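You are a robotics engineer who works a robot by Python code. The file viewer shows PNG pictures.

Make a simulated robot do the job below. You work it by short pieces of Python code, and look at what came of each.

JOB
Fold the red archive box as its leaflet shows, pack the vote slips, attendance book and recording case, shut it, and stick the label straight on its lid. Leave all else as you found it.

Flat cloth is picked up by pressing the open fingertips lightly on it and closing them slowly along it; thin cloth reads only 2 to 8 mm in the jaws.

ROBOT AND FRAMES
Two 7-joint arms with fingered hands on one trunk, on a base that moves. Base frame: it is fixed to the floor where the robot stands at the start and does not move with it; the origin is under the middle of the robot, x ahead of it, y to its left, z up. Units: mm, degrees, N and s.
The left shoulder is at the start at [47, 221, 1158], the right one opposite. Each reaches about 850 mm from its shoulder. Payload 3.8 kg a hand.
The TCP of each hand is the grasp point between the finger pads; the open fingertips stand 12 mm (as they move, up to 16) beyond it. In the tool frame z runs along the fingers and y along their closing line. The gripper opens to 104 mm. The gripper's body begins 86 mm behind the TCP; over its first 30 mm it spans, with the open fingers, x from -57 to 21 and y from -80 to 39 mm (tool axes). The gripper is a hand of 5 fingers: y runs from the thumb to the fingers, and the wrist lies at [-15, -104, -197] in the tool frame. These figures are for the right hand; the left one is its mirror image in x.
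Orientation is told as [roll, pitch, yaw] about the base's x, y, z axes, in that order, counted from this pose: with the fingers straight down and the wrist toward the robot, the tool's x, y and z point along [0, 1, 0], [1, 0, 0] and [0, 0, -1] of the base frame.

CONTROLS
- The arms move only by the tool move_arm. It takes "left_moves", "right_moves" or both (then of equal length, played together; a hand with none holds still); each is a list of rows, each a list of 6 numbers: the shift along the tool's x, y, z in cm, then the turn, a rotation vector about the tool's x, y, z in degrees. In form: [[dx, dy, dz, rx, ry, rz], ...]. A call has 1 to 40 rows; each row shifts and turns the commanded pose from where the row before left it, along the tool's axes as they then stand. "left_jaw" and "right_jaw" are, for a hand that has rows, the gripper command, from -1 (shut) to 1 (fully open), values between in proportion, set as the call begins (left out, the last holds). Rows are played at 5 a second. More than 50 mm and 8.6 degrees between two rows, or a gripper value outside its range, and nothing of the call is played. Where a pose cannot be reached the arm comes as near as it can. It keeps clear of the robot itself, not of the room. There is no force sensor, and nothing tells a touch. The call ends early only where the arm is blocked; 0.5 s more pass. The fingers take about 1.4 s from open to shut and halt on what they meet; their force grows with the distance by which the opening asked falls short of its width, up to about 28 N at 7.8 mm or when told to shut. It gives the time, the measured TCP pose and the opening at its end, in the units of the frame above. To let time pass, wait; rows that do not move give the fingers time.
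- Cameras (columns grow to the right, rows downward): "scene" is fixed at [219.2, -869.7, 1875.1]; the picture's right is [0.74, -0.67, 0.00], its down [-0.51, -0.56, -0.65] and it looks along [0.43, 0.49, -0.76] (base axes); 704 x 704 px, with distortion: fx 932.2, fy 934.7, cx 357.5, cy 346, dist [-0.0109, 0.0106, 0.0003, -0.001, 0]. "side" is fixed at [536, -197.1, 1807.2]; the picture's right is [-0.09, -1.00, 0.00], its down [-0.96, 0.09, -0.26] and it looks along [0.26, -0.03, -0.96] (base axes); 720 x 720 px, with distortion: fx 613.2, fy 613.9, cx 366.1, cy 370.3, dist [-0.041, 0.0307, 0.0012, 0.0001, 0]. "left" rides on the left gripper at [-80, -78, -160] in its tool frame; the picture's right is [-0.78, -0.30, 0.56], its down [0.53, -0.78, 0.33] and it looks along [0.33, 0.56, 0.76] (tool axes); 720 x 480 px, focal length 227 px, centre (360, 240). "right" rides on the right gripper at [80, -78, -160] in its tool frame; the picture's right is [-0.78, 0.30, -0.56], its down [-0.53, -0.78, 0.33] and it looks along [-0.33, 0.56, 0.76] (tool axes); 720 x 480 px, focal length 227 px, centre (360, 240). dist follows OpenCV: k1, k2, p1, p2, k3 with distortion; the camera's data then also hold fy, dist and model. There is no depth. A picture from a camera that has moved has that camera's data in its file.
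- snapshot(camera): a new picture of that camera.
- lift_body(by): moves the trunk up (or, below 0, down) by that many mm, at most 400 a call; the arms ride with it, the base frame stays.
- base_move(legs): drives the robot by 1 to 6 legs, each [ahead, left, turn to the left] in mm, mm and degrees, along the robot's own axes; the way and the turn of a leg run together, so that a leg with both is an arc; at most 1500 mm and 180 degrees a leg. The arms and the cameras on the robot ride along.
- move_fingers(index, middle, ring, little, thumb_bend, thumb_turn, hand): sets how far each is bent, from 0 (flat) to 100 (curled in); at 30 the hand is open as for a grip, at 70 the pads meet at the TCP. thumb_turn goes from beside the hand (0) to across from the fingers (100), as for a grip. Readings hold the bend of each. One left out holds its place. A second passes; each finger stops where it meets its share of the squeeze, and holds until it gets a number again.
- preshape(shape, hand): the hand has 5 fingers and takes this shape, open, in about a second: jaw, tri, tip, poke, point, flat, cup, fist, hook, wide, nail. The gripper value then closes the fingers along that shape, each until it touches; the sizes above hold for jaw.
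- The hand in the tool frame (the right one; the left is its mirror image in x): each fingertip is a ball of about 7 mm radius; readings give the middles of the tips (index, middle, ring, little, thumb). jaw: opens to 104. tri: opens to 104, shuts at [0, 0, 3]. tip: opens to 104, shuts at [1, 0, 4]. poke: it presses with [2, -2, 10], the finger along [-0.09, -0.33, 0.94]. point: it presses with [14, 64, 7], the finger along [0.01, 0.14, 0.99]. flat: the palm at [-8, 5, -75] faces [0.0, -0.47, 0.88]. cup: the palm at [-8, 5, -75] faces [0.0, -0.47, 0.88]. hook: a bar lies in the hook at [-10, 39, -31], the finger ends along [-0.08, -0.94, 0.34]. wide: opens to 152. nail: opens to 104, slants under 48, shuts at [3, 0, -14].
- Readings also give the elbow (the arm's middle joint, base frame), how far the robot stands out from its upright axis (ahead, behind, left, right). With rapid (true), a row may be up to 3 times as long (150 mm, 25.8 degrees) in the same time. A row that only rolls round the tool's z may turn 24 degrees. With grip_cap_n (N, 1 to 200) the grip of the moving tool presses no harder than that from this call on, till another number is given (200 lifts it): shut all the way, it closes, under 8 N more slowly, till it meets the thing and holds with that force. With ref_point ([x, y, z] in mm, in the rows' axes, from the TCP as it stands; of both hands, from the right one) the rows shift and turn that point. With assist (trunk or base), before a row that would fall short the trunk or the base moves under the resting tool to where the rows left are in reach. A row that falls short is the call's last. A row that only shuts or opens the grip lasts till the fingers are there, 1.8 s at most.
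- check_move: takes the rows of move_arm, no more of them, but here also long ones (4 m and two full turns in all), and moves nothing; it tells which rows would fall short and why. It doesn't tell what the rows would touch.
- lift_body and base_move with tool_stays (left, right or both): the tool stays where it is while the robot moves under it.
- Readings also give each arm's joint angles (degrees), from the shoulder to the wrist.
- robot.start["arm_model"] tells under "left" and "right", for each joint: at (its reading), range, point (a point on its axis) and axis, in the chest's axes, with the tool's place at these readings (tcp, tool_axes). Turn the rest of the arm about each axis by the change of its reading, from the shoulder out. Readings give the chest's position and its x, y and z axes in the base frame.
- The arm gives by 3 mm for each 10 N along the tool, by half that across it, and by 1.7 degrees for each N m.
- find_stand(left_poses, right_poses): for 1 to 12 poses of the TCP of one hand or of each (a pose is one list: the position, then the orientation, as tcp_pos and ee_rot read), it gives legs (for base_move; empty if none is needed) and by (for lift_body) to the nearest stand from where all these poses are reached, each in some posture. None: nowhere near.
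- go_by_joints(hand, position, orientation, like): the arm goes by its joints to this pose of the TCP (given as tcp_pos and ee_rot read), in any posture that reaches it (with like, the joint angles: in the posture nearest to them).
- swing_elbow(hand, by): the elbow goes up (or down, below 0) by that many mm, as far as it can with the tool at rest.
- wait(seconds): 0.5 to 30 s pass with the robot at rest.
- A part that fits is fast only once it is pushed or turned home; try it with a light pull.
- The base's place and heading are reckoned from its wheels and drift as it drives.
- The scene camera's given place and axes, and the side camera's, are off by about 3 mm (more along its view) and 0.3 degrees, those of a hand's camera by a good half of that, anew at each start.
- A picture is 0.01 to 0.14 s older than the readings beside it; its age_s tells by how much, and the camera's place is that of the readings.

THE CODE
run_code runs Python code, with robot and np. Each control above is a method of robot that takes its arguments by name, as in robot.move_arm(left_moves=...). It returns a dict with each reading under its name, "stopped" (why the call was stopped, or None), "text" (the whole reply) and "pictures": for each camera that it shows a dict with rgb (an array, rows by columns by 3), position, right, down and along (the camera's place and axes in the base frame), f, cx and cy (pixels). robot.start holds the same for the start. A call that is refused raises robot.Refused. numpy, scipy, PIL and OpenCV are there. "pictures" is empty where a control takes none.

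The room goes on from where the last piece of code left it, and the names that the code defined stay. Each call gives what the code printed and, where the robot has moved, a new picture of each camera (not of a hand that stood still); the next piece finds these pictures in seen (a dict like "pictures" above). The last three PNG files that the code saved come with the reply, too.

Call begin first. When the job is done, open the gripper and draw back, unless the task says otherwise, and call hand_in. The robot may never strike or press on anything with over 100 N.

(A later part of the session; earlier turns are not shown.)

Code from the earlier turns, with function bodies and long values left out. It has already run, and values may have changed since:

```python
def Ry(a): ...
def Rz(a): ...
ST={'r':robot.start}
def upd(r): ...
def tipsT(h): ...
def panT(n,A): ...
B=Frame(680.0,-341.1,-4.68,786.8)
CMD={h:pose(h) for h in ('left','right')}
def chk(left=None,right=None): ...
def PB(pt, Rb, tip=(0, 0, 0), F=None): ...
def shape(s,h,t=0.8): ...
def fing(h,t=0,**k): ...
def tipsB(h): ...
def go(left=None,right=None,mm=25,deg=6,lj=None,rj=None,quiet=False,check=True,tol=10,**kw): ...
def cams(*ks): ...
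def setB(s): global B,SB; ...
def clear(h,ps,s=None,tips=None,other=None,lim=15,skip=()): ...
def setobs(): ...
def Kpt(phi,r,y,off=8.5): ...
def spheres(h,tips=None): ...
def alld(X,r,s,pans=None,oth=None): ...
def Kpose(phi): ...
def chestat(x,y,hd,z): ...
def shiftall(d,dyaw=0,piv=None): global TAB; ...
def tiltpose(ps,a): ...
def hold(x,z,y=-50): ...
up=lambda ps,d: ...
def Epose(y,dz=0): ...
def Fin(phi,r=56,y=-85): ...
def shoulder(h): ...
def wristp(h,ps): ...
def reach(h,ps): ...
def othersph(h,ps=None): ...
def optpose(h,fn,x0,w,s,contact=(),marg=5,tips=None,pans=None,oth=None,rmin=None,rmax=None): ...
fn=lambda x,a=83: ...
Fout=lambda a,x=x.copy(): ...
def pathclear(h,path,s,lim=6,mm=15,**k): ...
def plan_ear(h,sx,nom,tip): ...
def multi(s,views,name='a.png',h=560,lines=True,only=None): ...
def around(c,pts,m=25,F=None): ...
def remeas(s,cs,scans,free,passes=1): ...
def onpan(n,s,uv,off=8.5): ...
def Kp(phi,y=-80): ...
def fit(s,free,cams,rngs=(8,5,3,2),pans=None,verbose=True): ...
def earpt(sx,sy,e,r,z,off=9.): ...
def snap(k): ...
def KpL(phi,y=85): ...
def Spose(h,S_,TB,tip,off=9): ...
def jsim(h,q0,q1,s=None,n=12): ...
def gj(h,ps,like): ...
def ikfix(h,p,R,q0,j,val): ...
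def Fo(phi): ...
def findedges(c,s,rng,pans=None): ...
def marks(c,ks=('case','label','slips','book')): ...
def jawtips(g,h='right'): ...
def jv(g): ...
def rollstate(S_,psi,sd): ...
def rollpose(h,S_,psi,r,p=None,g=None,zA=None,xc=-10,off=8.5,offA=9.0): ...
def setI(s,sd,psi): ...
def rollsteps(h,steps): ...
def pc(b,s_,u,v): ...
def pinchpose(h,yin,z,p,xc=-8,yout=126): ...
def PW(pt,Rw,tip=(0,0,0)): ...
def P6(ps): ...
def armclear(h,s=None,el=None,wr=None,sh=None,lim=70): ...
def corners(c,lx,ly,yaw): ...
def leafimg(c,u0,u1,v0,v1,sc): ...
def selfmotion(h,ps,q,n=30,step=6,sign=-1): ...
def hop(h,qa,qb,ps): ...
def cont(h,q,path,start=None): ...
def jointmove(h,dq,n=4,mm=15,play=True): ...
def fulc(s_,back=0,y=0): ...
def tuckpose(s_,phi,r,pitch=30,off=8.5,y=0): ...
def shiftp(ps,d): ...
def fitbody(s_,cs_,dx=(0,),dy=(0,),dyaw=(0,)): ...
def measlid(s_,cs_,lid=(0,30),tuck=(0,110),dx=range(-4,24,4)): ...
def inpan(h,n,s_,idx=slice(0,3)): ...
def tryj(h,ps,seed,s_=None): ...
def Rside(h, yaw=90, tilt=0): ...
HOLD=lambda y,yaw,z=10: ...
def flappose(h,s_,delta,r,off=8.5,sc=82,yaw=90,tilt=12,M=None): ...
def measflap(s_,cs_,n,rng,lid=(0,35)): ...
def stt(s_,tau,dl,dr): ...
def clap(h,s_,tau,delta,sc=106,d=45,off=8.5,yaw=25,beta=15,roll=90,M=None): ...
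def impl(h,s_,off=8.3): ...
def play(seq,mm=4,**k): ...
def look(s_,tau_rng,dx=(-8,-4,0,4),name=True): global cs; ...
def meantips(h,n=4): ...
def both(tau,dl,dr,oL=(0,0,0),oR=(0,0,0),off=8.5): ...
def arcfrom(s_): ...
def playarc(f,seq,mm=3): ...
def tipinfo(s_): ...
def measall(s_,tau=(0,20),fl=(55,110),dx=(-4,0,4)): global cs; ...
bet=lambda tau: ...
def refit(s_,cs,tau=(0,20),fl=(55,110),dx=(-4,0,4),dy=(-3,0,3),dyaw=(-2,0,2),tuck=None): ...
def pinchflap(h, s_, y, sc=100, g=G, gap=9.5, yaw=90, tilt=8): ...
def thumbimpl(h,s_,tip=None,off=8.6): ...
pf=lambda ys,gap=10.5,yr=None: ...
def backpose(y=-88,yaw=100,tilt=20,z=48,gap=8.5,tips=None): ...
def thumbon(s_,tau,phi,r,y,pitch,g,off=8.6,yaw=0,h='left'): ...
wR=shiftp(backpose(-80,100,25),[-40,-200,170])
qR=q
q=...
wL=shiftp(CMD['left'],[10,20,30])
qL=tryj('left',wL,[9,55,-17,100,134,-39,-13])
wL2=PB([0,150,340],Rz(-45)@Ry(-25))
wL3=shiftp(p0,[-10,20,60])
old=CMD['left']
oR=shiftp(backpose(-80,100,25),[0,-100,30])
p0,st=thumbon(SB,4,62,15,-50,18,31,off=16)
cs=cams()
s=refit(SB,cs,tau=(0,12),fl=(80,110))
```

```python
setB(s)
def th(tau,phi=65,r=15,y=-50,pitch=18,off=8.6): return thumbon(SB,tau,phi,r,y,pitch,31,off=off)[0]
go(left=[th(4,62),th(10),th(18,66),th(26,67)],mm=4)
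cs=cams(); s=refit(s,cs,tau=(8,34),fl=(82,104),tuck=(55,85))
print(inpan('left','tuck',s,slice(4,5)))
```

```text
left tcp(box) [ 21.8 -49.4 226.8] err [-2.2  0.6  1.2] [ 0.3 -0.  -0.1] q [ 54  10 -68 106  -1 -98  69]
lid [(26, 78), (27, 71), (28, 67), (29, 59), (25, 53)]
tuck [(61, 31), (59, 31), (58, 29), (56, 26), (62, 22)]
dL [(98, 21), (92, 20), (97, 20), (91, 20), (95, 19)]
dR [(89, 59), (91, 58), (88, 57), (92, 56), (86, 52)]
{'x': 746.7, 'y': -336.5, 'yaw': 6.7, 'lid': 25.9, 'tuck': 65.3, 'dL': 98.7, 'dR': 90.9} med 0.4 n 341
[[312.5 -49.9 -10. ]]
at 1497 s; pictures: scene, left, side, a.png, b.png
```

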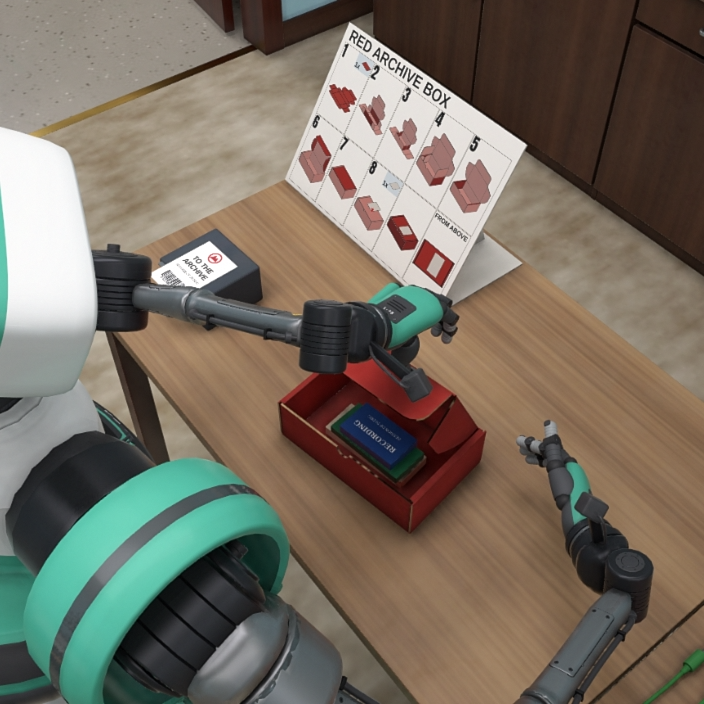

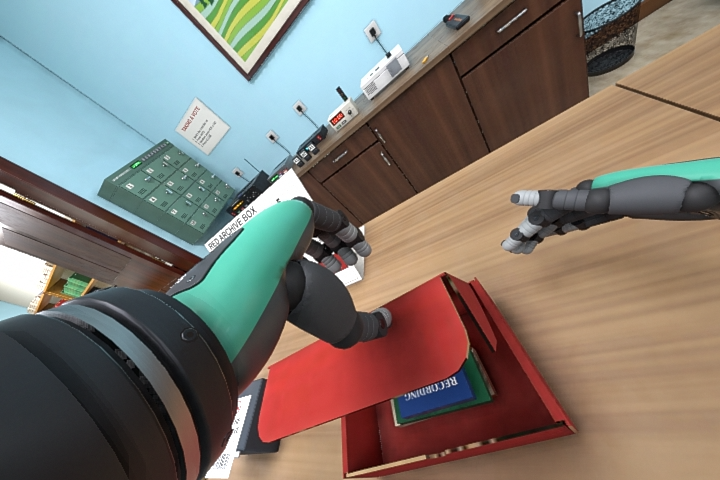

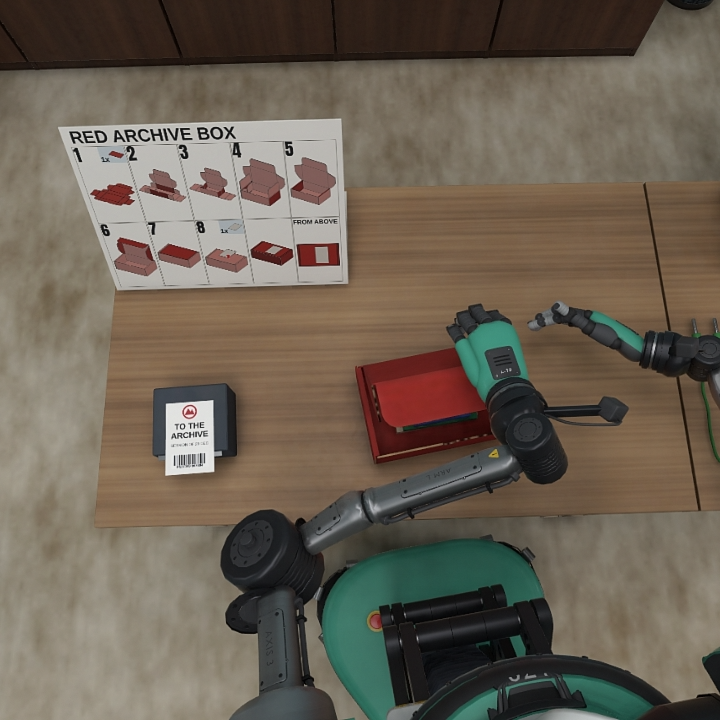

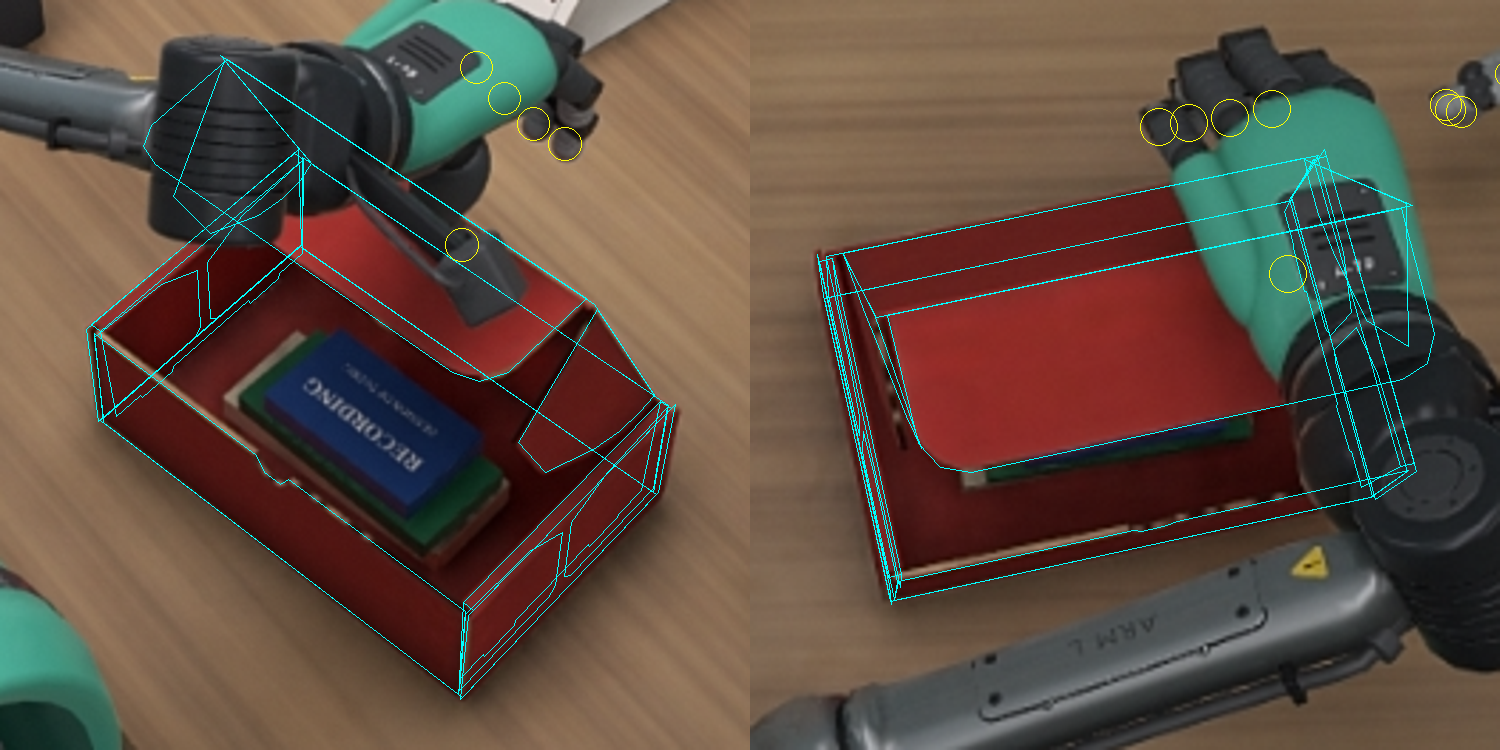

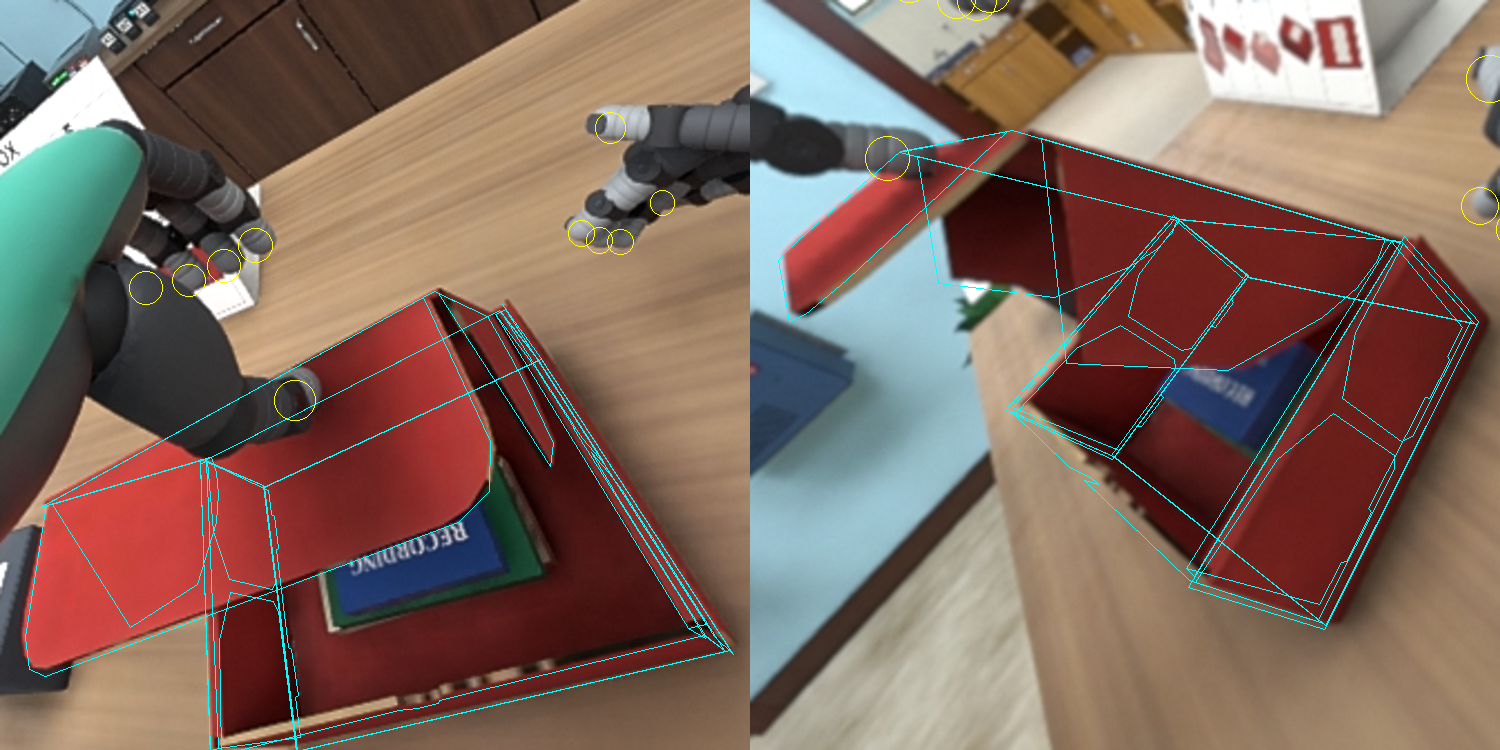

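```python
go(left=[th(34,67),th(42,68),th(48,68)],mm=4)
cs=cams(); s=refit(dict(s,dL=92,dR=91),cs,tau=(28,56),fl=None,tuck=(55,85))
print(inpan('left','tuck',s,slice(4,5)),armclear('left'))
```

```text
left tcp(box) [-23.2 -51.8 185.5] err [-0.6 -1.8  0.3] [ 0.2  0.1 -0.1] q [  49   11  -74  111   -6 -100   74]
lid [(46, 108), (47, 106), (48, 100), (49, 94), (50, 82)]
tuck [(70, 31), (71, 31), (68, 26), (73, 25), (65, 25)]
{'x': 747.3, 'y': -336.6, 'yaw': 6.7, 'lid': 47.1, 'tuck': 66.3} med 0.56 n 310
[[312.8 -52.1  -8.7]] (array([ 506.,  -82., 1042.]), {})
at 1501 s; pictures: scene, left, side, a.png, b.png
```

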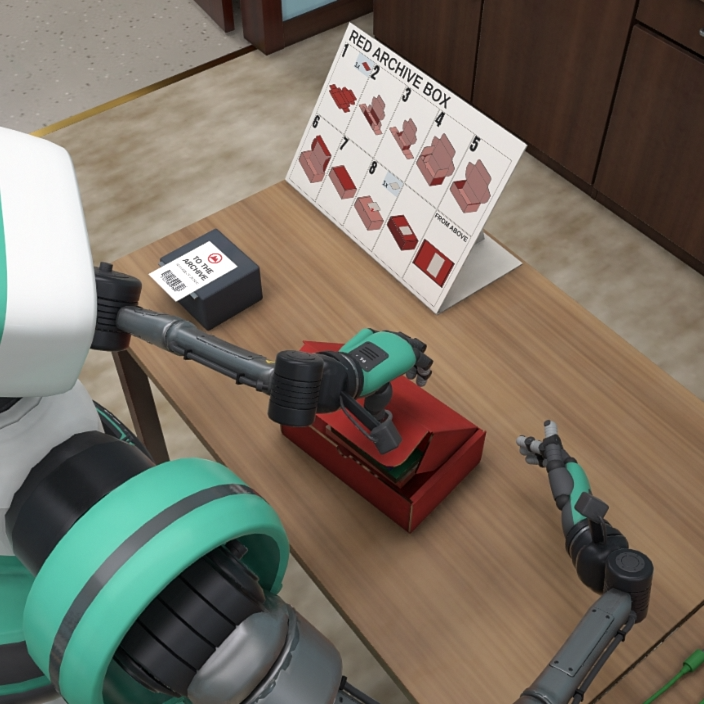

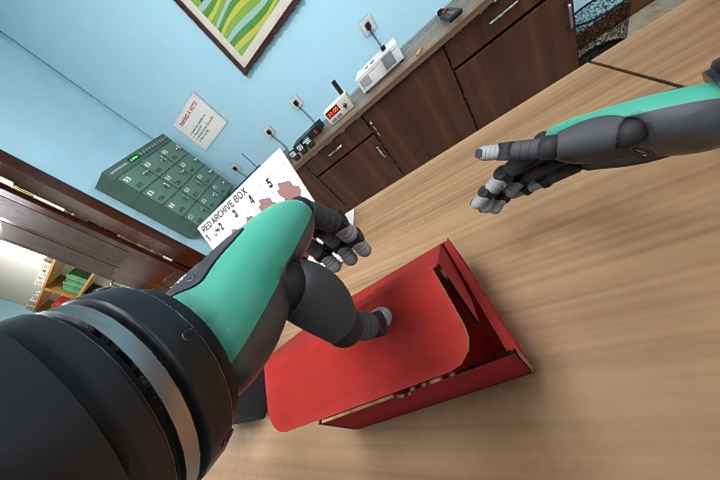

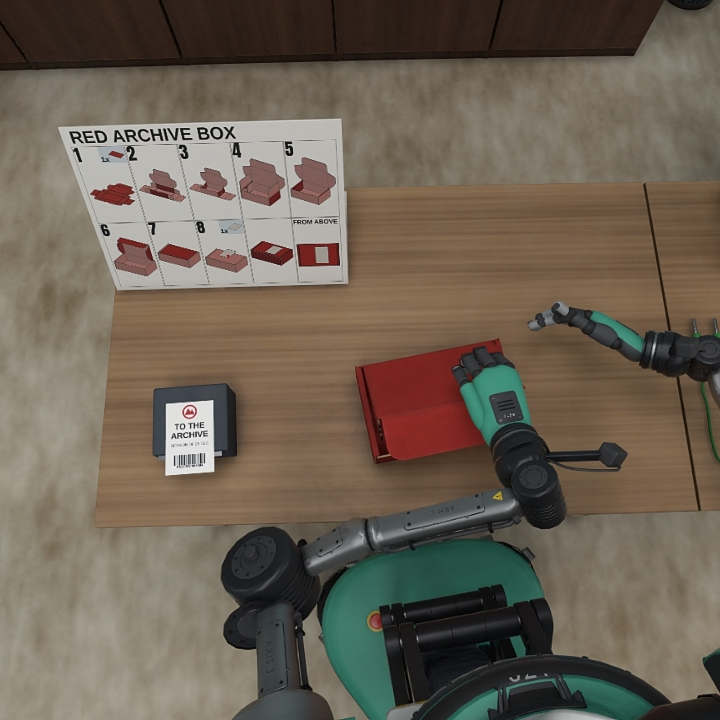

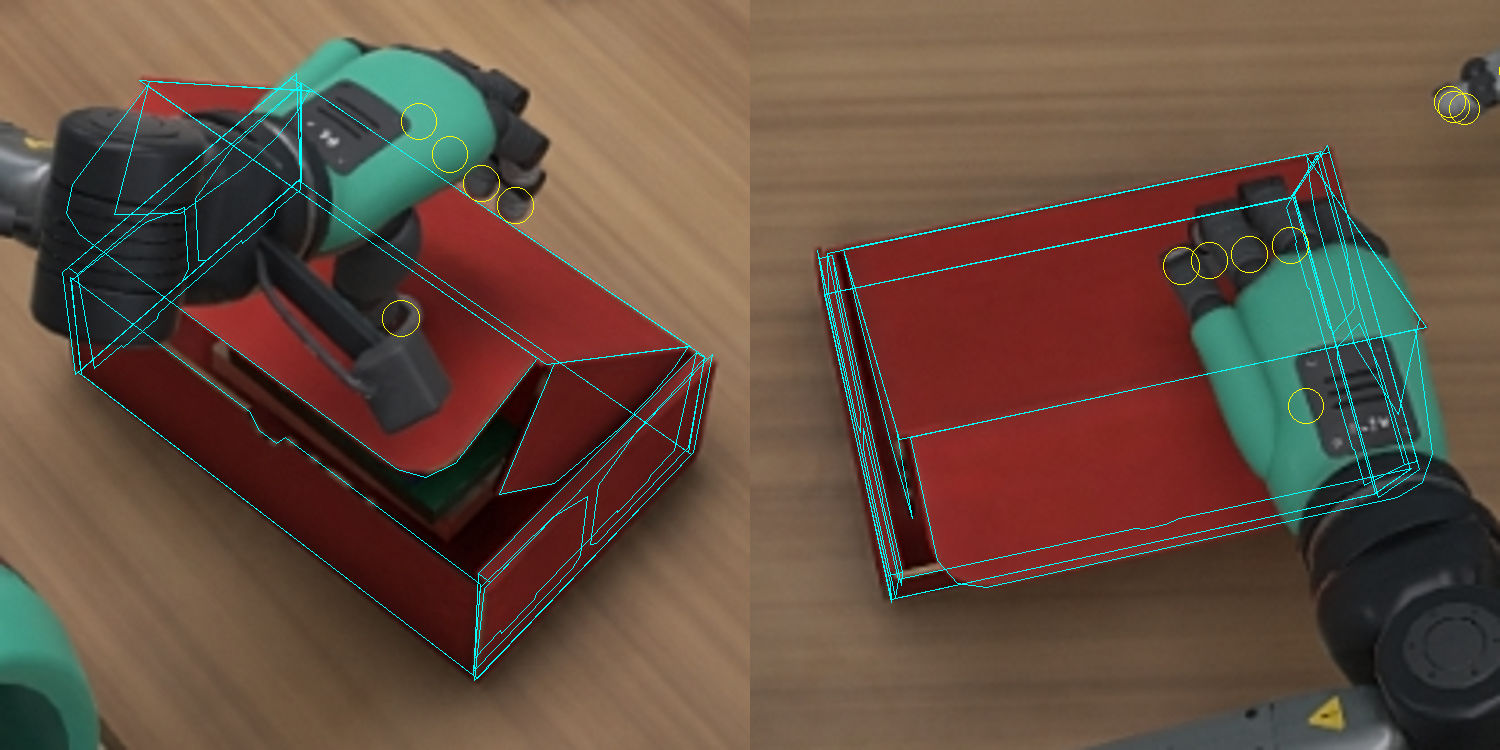

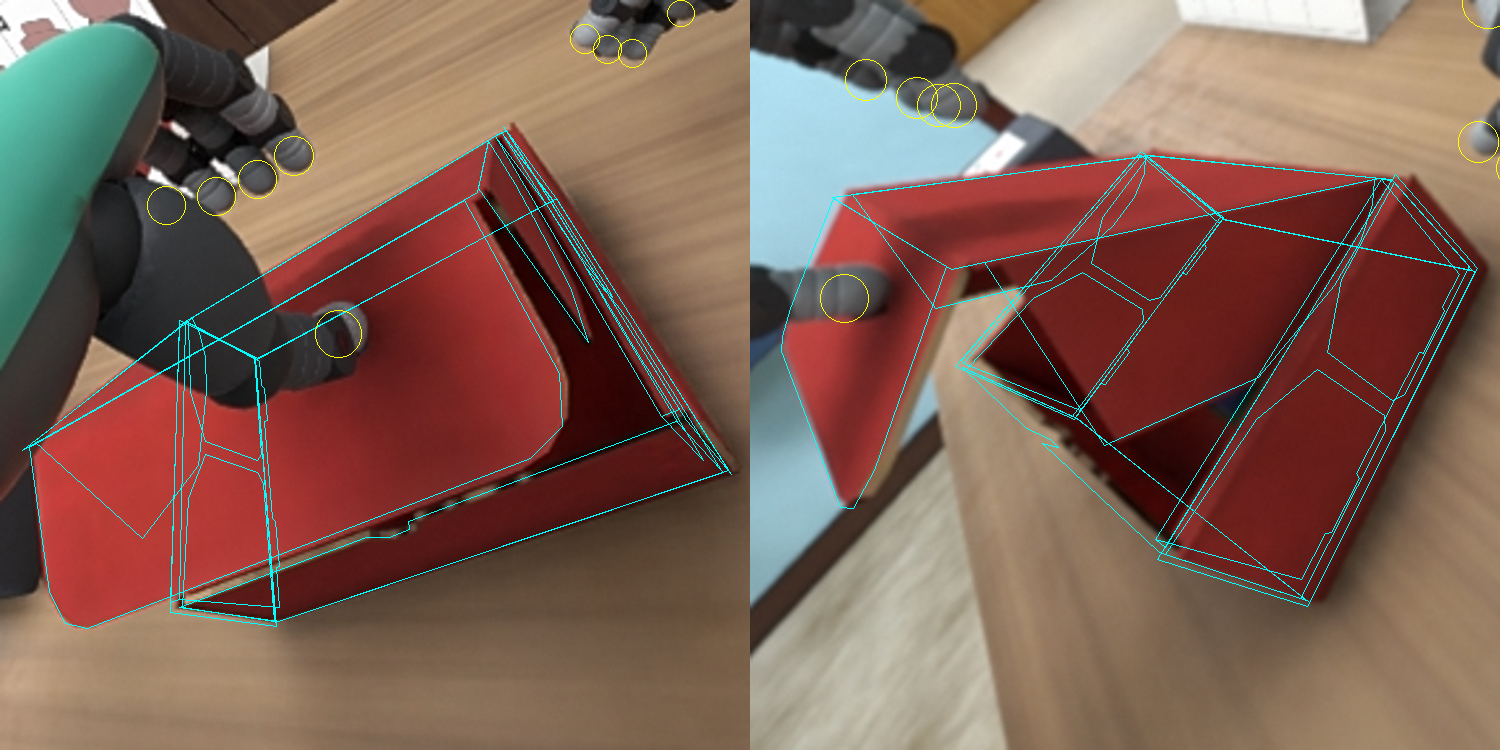

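```python
setB(s)
TR=tipsT('right').copy(); print(TR)
def backpose(y=-80,yaw=100,tilt=25,z=48,gap=8.5,pit=0):
    return PB([74.5+gap,y,z],Ry(pit)@Rside('right',yaw,tilt),TR[:3].mean(0))
for yaw,pit in ((100,0),(100,6),(100,10),(104,10),(106,12)):
    ps=backpose(yaw=yaw,pit=pit,gap=9.5)
    print(yaw,pit,round(reach('right',ps)),np.round(B.l(ps[0]+TR@ps[1].T)).tolist(),clear('right',ps,SB,lim=12),clear('right',ps,dict(SB,lid=25),lim=12).get('lid'))
```

```text
[[  6.1  55.2   3.9]
 [-11.2  55.7   4.2]
 [-27.5  55.9   1.3]
 [-51.2  66.3 -25.5]
 [ 40.1  55.7 -47.1]]
100 0 531 [[82.0, -72.0, 63.0], [84.0, -79.0, 47.0], [86.0, -89.0, 34.0], [102.0, -120.0, 24.0], [88.0, -104.0, 115.0]] {'K': ('tip0', -0.1), 'lid': ('f0', 4.3), 'eKR': ('f0', 8.3), 'dR': ('f0', 6.5), 'SR': ('f0', 5.2), 'rR': ('f0', 6.3), 'IR': ('f0', 6.4)} ('f0', 4.3)
100 6 530 [[84.0, -72.0, 63.0], [84.0, -79.0, 47.0], [84.0, -89.0, 34.0], [99.0, -120.0, 22.0], [95.0, -104.0, 115.0]] {'K': ('tip0', 1.5), 'lid': ('tip0', 5.4), 'eKR': ('f2', 10.5), 'dR': ('f0', 9.5), 'SR': ('f0', 6.9), 'rR': ('f0', 8.8), 'IR': ('f0', 9.4)} ('tip0', 5.4)
100 10 531 [[85.0, -72.0, 63.0], [84.0, -79.0, 47.0], [83.0, -89.0, 34.0], [97.0, -120.0, 21.0], [100.0, -104.0, 114.0]] {'K': ('tip2', 1.0), 'lid': ('tip0', 6.2), 'eKR': ('f2', 10.2), 'dR': ('f0', 11.5), 'SR': ('f0', 8.3), 'rR': ('f0', 10.5), 'IR': ('f0', 11.4)} ('tip0', 6.2)
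104 10 546 [[84.0, -72.0, 63.0], [84.0, -79.0, 47.0], [84.0, -88.0, 34.0], [100.0, -119.0, 20.0], [102.0, -103.0, 113.0]] {'K': ('tip1', 1.5), 'lid': ('tip0', 5.7), 'SR': ('f0', 9.8)} ('tip0', 5.7)
106 12 554 [[85.0, -73.0, 63.0], [84.0, -79.0, 47.0], [84.0, -88.0, 33.0], [101.0, -118.0, 19.0], [105.0, -103.0, 113.0]] {'K': ('tip2', 1.4), 'lid': ('tip0', 5.9), 'SR': ('f0', 11.4)} ('tip0', 5.9)
at 1501 s; pictures: none, as the robot has not moved
```

```python
bk=dict(y=-75,yaw=102,pit=8)
BK=backpose(gap=9.8,**bk)
path=[shiftp(BK,[14,-70,10]),shiftp(BK,[10,0,0]),BK]
w=pathclear('right',path,SB,lim=14)
assert min(v[1] for v in w.values())>0.5
go(right=path[:2],mm=10,quiet=True); go(right=BK,mm=3)
print(tipsB('right'))
go(left=[th(55,68),th(63,68)],mm=4)
cs=cams(); s=refit(s,cs,tau=(50,70),fl=None,tuck=(55,85))
print(inpan('left','tuck',s,slice(4,5)))
go(left=[th(52,66),th(42,64),th(32,62),th(24,62,off=14)],mm=5)
cs=cams(); s=refit(s,cs,tau=(20,50),fl=None,tuck=(55,85))
```

```text
path {'SR': ('f0', 8.2), 'K': ('tip1', 1.8), 'eKR': ('f2', 11.3), 'rR': ('f1', 9.9), 'lid': ('tip0', 5.8), 'dR': ('f0', 11.8), 'IR': ('f0', 10.8)} reach 537 560
right tcp(box) [ 31.3 -84.5  65.8] err [-0.3  0.3 -0.9] [ 0.  -0.   0.1] q [ 27  37 -37  73 115 -49  -5]
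[[  84.1  -67.    62.3]
 [  83.8  -73.8   46.4]
 [  84.1  -83.    32.7]
 [  99.9 -114.4   20.2]
 [  98.4  -98.   113.2]]
left tcp(box) [-45.4 -50.2 150.9] err [-1.3 -0.2  1.8] [ 0.3  0.1 -0.1] q [ 46  13 -78 112 -10 -99  78]
lid [(63, 95), (62, 93), (61, 93), (64, 90), (65, 80)]
tuck [(62, 39), (64, 39), (61, 37), (65, 33), (59, 29)]
{'x': 748.2, 'y': -336.0, 'yaw': 6.3, 'lid': 61.5, 'tuck': 64.1} med 0.51 n 283
[[314.8 -50.6  -8.9]]
left tcp(box) [ 29.1 -48.9 234.6] err [-1.   1.1 -0.4] [ 0.3 -0.1 -0. ] q [ 55   9 -67 106   0 -98  68]
lid [(40, 88), (39, 83), (41, 80), (42, 75), (38, 65)]
tuck [(65, 49), (64, 46), (67, 44), (68, 44), (62, 42)]
{'x': 746.7, 'y': -336.2, 'yaw': 6.6, 'lid': 40.1, 'tuck': 61.4} med 0.43 n 361
at 1512 s; pictures: scene, right, left, side, a.png, b.png
```

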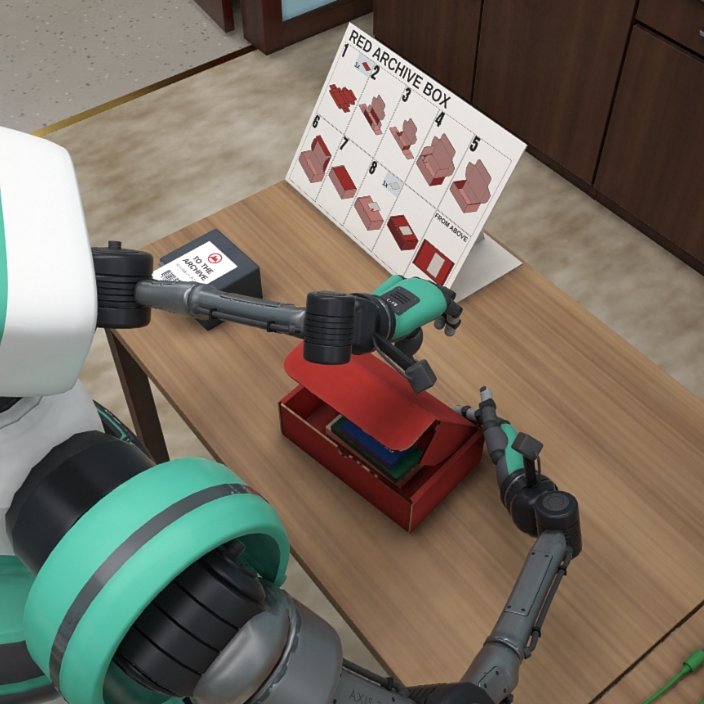

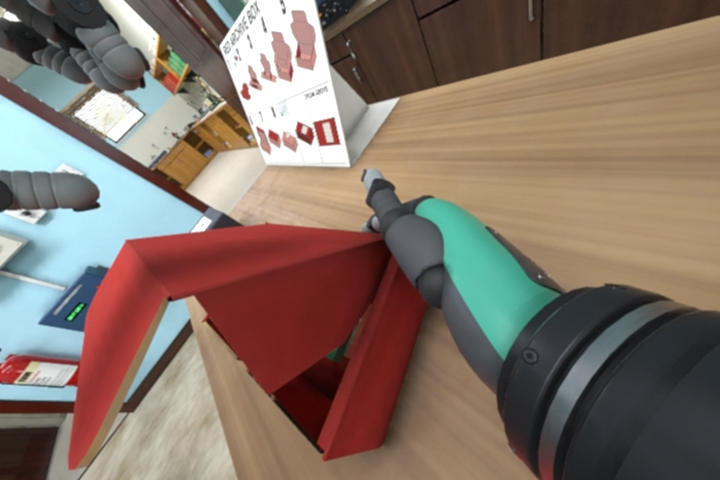

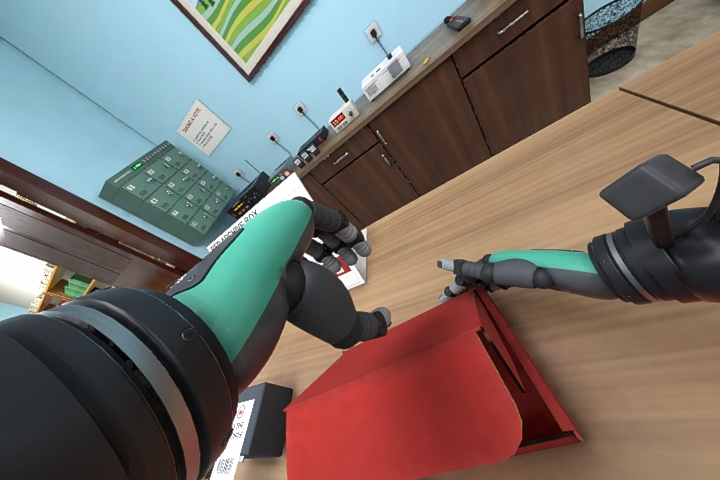

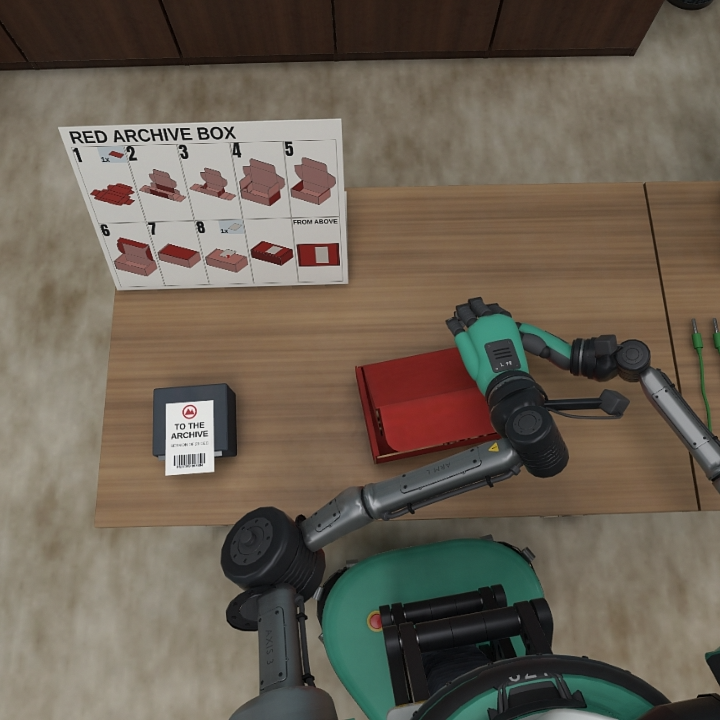

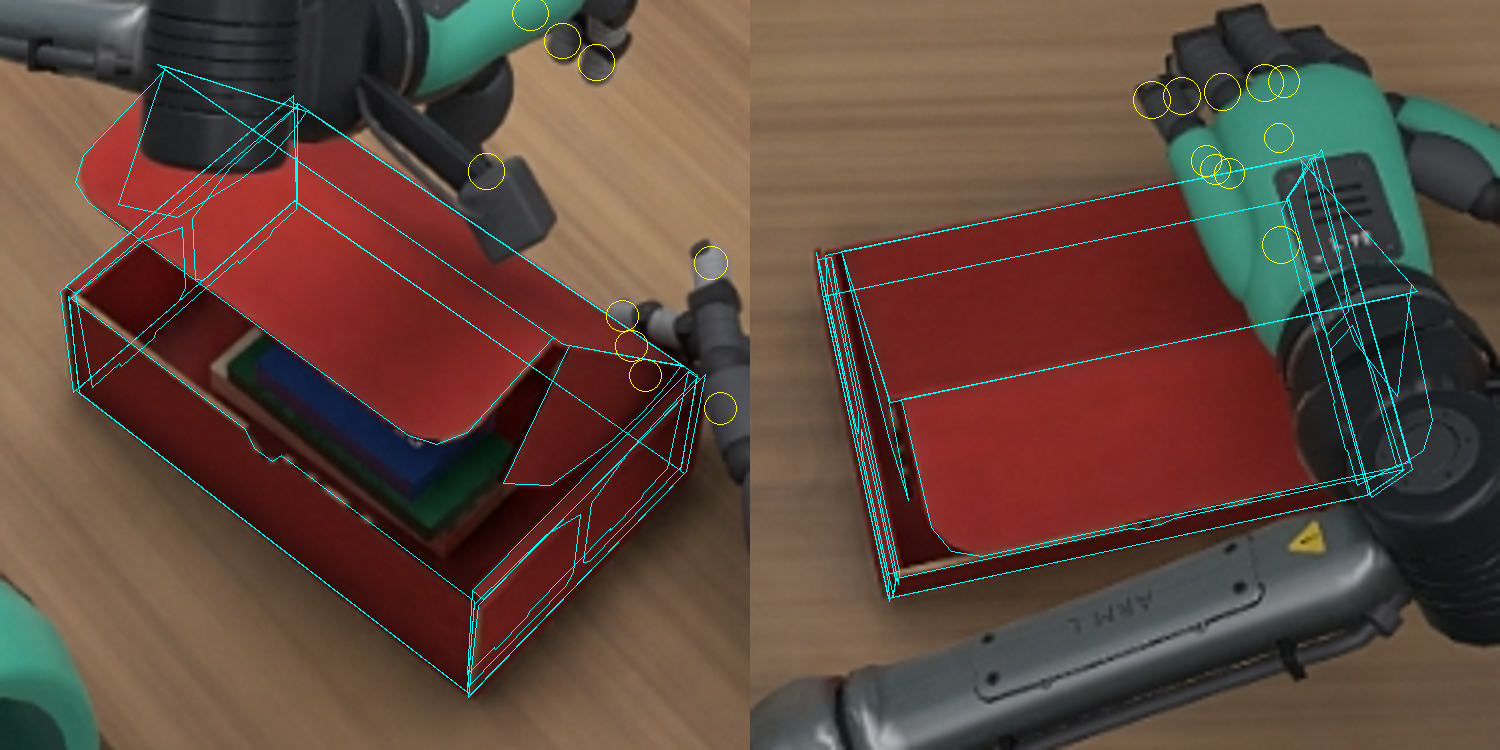

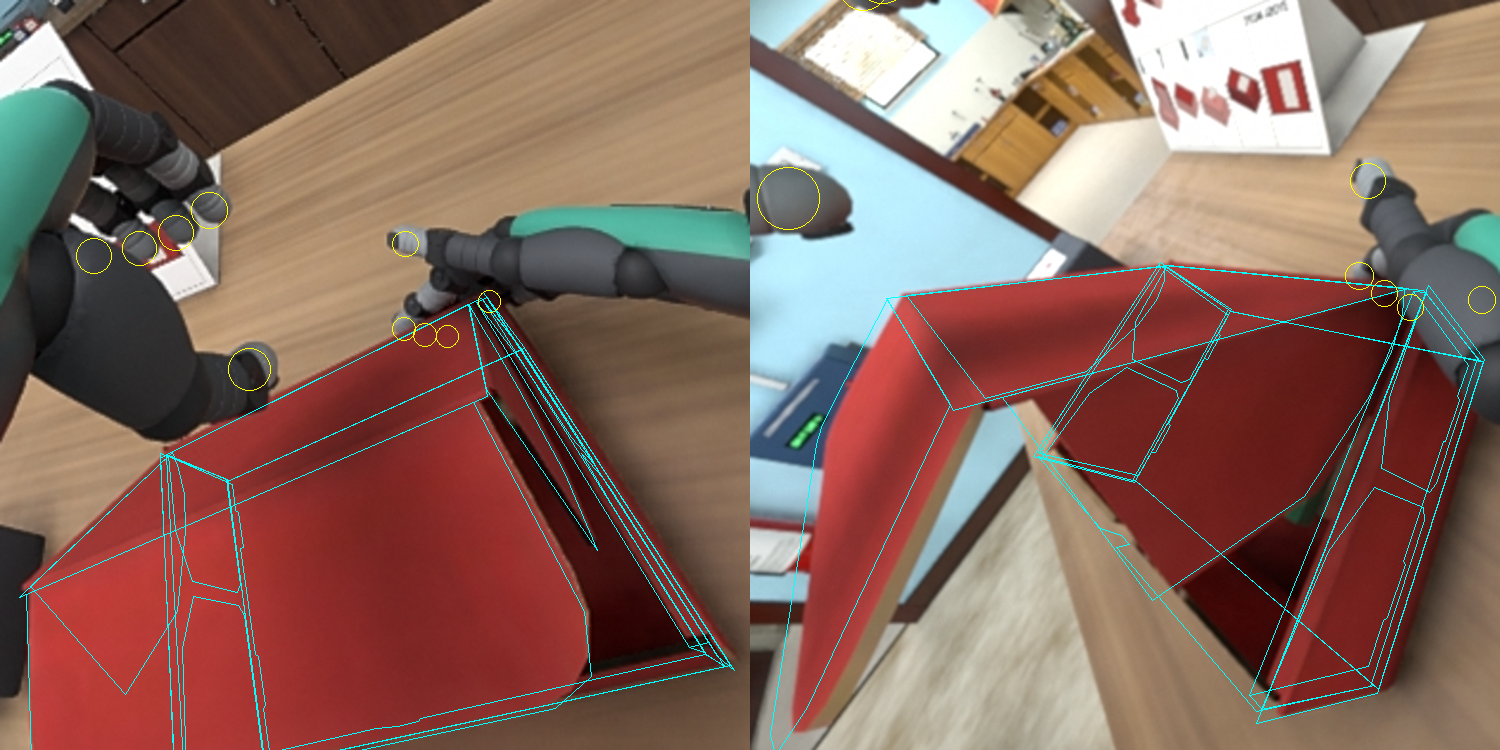

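```python
setB(s)
GG=31.5
dirv=lambda a: np.array([-np.sin(np.radians(a)),np.cos(np.radians(a))])
nout=lambda a: np.array([np.cos(np.radians(a)),np.sin(np.radians(a))])
HG=np.array([74.5,72.5])
def cornerp(tau): return HG+147*dirv(tau)
def tipp(tau,phi): return cornerp(tau)+66*dirv(tau+phi)
def thumbp(tau,phi,r=45,off=8.6): return cornerp(tau)+r*dirv(tau+phi)+off*nout(tau+phi)
def pitchc(tau,T,off=8.3):
    from scipy.optimize import brentq
    return brentq(lambda p:(T+2*GG*np.array([np.cos(np.radians(p)),np.sin(np.radians(p))])-HG)@nout(tau)-off,-30,70)
plan=[(40,62),(46,68),(52,75),(56,85),(57,95),(57,101),(57,107),(61,107),(65,107),(68,106)]
def simulate(plan,r=45,k=1.0):
    tau,phi,t0,p0_=40.,62.,35.5,57.5; out=[]
    fine=np.concatenate([np.linspace(a,b,6)[1:] for a,b in zip(plan[:-1],plan[1:])])
    for i,(th_,ph_) in enumerate(fine):
        T=thumbp(th_,ph_,r); pit=max(18,pitchc(th_,T)); Fg=T+2*GG*np.array([np.cos(np.radians(pit)),np.sin(np.radians(pit))])
        best=None
        for t in np.arange(30,85,.25):
            if (Fg-HG)@nout(t)<8.25: continue
            v=T-cornerp(t); a=np.degrees(np.arctan2(-v[0],v[1]))%360+np.degrees(np.arcsin(8.6/np.linalg.norm(v))); p=max(a-t,p0_)
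            E=lambda e: .5*e*e if abs(e)<37.5 else 37.5*abs(e)-.5*37.5**2
            en=E(t-t0)+4.5*abs(t-tau)+k*.95*(E(p-p0_)+4.5*abs(p-phi))
            if best is None or en<best[0]: best=(en,t,p)
        _,tau,phi=best; t0=max(t0,tau-37.5); p0_=max(p0_,phi-37.5)
        if i%5==4: print((th_,ph_),'pitch',round(pit),'->',tau,round(phi),'tip',np.round(tipp(tau,phi)),'thumb',np.round(T),'fing s',round((Fg-HG)@dirv(tau)))
simulate(plan); print(); simulate(plan,k=1.25)
```

```text
(np.float64(46.0), np.float64(68.0)) pitch 18 -> 48.5 62 tip [-97. 147.] thumb [-76. 164.] fing s 141
(np.float64(52.0), np.float64(75.0)) pitch 18 -> 57.25 63 tip [-106.  119.] thumb [-82. 143.] fing s 130
(np.float64(56.0), np.float64(85.0)) pitch 22 -> 65.75 64 tip [-110.   91.] thumb [-82. 125.] fing s 121
(np.float64(57.0), np.float64(95.0)) pitch 26 -> 72.5 63 tip [-112.   69.] thumb [-78. 117.] fing s 112
code215:21: RuntimeWarning: invalid value encountered in arcsin
  v=T-cornerp(t); a=np.degrees(np.arctan2(-v[0],v[1]))%360+np.degrees(np.arcsin(8.6/np.linalg.norm(v))); p=max(a-t,p0_)
(np.float64(57.0), np.float64(101.0)) pitch 26 -> 76.5 58 tip [-116.   61.] thumb [-74. 114.] fing s 105
(np.float64(57.0), np.float64(107.0)) pitch 26 -> 78.0 58 tip [-116.   56.] thumb [-69. 112.] fing s 99
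(np.float64(61.0), np.float64(107.0)) pitch 30 -> 82.0 58 tip [-114.   43.] thumb [-72. 102.] fing s 99
(np.float64(65.0), np.float64(107.0)) pitch 34 -> 65.0 107 tip [-68.  69.] thumb [-74.  91.] fing s 109
(np.float64(68.0), np.float64(106.0)) pitch 37 -> 68.0 106 tip [-69.  62.] thumb [-75.  84.] fing s 110

(np.float64(46.0), np.float64(68.0)) pitch 18 -> 48.75 61 tip [-98. 147.] thumb [-76. 164.] fing s 141
(np.float64(52.0), np.float64(75.0)) pitch 18 -> 57.5 62 tip [-107.  119.] thumb [-82. 143.] fing s 130
(np.float64(56.0), np.float64(85.0)) pitch 22 -> 66.25 62 tip [-112.   91.] thumb [-82. 125.] fing s 121
(np.float64(57.0), np.float64(95.0)) pitch 26 -> 72.75 61 tip [-114.   70.] thumb [-78. 117.] fing s 112
(np.float64(57.0), np.float64(101.0)) pitch 26 -> 76.5 58 tip [-116.   61.] thumb [-74. 114.] fing s 105
(np.float64(57.0), np.float64(107.0)) pitch 26 -> 78.0 58 tip [-116.   56.] thumb [-69. 112.] fing s 99
(np.float64(61.0), np.float64(107.0)) pitch 30 -> 82.0 58 tip [-114.   43.] thumb [-72. 102.] fing s 99
(np.float64(65.0), np.float64(107.0)) pitch 34 -> 65.0 107 tip [-68.  69.] thumb [-74.  91.] fing s 109
(np.float64(68.0), np.float64(106.0)) pitch 37 -> 68.0 106 tip [-69.  62.] thumb [-75.  84.] fing s 110
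at 1512 s; pictures: none, as the robot has not moved
```

```python
g1=13
def tuckgrip(s_,tau,phi,y=-73,out=0,dr=0,incl=22,rf=50):
    st=dict(s_,lid=tau+90-s_['K'],tuck=phi); P=onpan('tuck',st,(294+rf+dr,y),8.4+out)
    return PB(P,Ry(-(tau+phi-90+incl)),[0,g1,3.8]),st
tg=jawtips(g1,'left'); tg[4,1]-=1
for tau,phi in ((40,62),(39,75),(37,90),(36,100),(36,106)):
    ps,st=tuckgrip(SB,tau,phi)
    Ti=np.linalg.inv(panT('tuck',st)); X=B.l(ps[0]+tg@ps[1].T)@Ti[:3,:3].T+Ti[:3,3]
    print(tau,phi,round(reach('left',ps)),np.round(B.l(wristp('left',ps))),clear('left',ps,st,tips=tg,lim=30),np.round(X[[0,1,2,4]]-[294,0,0],1).tolist())
A=[tuckgrip(SB,40,62,out=35,dr=6)[0],tuckgrip(SB,40,62,out=3,dr=4)[0]]
pathclear('left',A,SB,lim=20,tips=tg)
P1=[tuckgrip(SB,*a)[0] for a in ((40,62),(39,75),(37,90),(36,100),(36,106))]
print(cont('left',ST['r']['left_joint angles'],A+P1))
chk(left=A+P1)
```

```text
40 62 389 [-280.  -58.  284.] {'tuck': ('tip1', 0.4)} [[50.3, -79.0, -9.1], [49.9, -62.0, -8.2], [50.5, -45.5, -12.3], [75.5, -73.0, 0.5]]
39 75 411 [-293.  -58.  229.] {'tuck': ('tip1', 0.4)} [[50.3, -79.0, -9.1], [49.9, -62.0, -8.2], [50.5, -45.5, -12.3], [75.5, -73.0, 0.5]]
37 90 448 [-291.  -58.  170.] {'tuck': ('tip1', 0.4)} [[50.3, -79.0, -9.1], [49.9, -62.0, -8.2], [50.5, -45.5, -12.3], [75.5, -73.0, 0.5]]
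36 100 478 [-283.  -58.  128.] {'tuck': ('tip1', 0.4), 'dR': ('tip0', 28.6)} [[50.3, -79.0, -9.1], [49.9, -62.0, -8.2], [50.5, -45.5, -12.3], [75.5, -73.0, 0.5]]
36 106 500 [-275.  -58.  100.] {'tuck': ('tip1', 0.4), 'dR': ('tip0', 25.5)} [[50.3, -79.0, -9.1], [49.9, -62.0, -8.2], [50.5, -45.5, -12.3], [75.5, -73.0, 0.5]]
path {'tuck': ('tip1', 3.1)} reach 370 413
(array([  47.9,    2.5, -112.5,   84.2,  -62.4, -109. ,  106.5]), np.float64(0.013188001650218096))
every row is in reach
left fingertips at the last pose, as now bent (base frame): [[711.0, -420.0, 959.0], [709.0, -403.0, 959.0], [703.0, -388.0, 961.0], [690.0, -374.0, 965.0], [692.0, -416.0, 900.0]]
at 1512 s; pictures: scene, side
```

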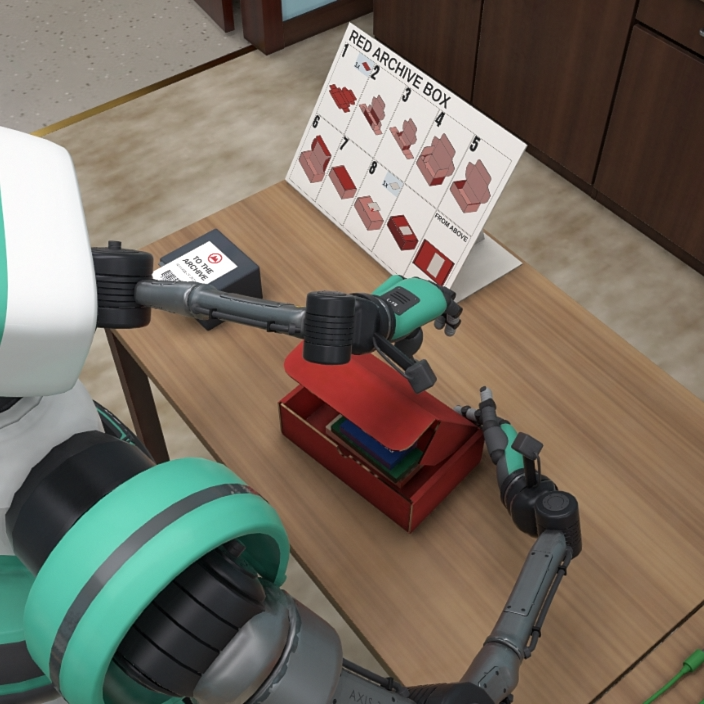

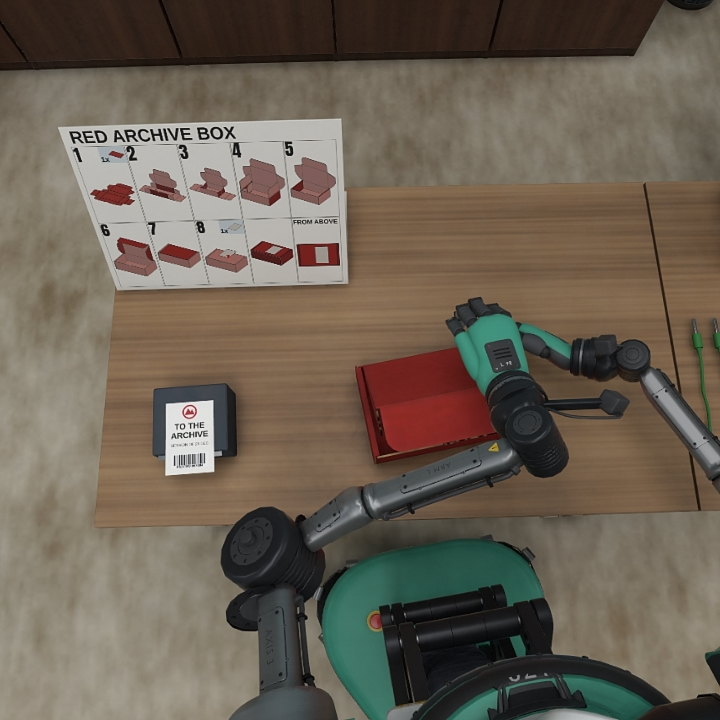

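```python
go(left=shiftp(CMD['left'],[-10,0,15]),lj=jv(g1),quiet=True); upd(robot.wait(seconds=0.8))
print(tipsT('left'))
w=pathclear('left',A,SB,lim=20)
go(left=A[0],mm=15,quiet=True); go(left=A[1],mm=6)
cs=cams(); s=refit(SB,cs,tau=(30,50),fl=None,tuck=(55,75))
print(inpan('left','tuck',s,slice(0,5))-[294,0,0],armclear('left'))
```

```text
[[ -6.5  11.5   3.1]
 [ 10.9  12.3   3.4]
 [ 27.5  12.6  -0.3]
 [ 43.5  15.9 -11.8]
 [  0.2 -11.9   2.1]]
path {'tuck': ('tip0', 3.4)} reach 370 405
left tcp(box) [-89.3 -74.4 181. ] err [-1.2 -1.4  0.1] [-0.1  0.1  0.1] q [  41    8  -87  115  -34 -105   79]
lid [(40, 184), (39, 177), (41, 166), (42, 149), (38, 132)]
tuck [(64, 50), (65, 49), (56, 48), (58, 47), (61, 47)]
{'x': 746.6, 'y': -336.3, 'yaw': 6.5, 'lid': 40.0, 'tuck': 61.9} med 0.36 n 463
[[ 54.3 -80.5 -11.3]
 [ 55.1 -63.1 -11.2]
 [ 57.  -46.9 -15.2]
 [ 58.3 -30.9 -27. ]
 [ 80.1 -74.2  -1.6]] (array([ 474., -103., 1008.]), {})
at 1518 s; pictures: scene, left, side, a.png, b.png
```

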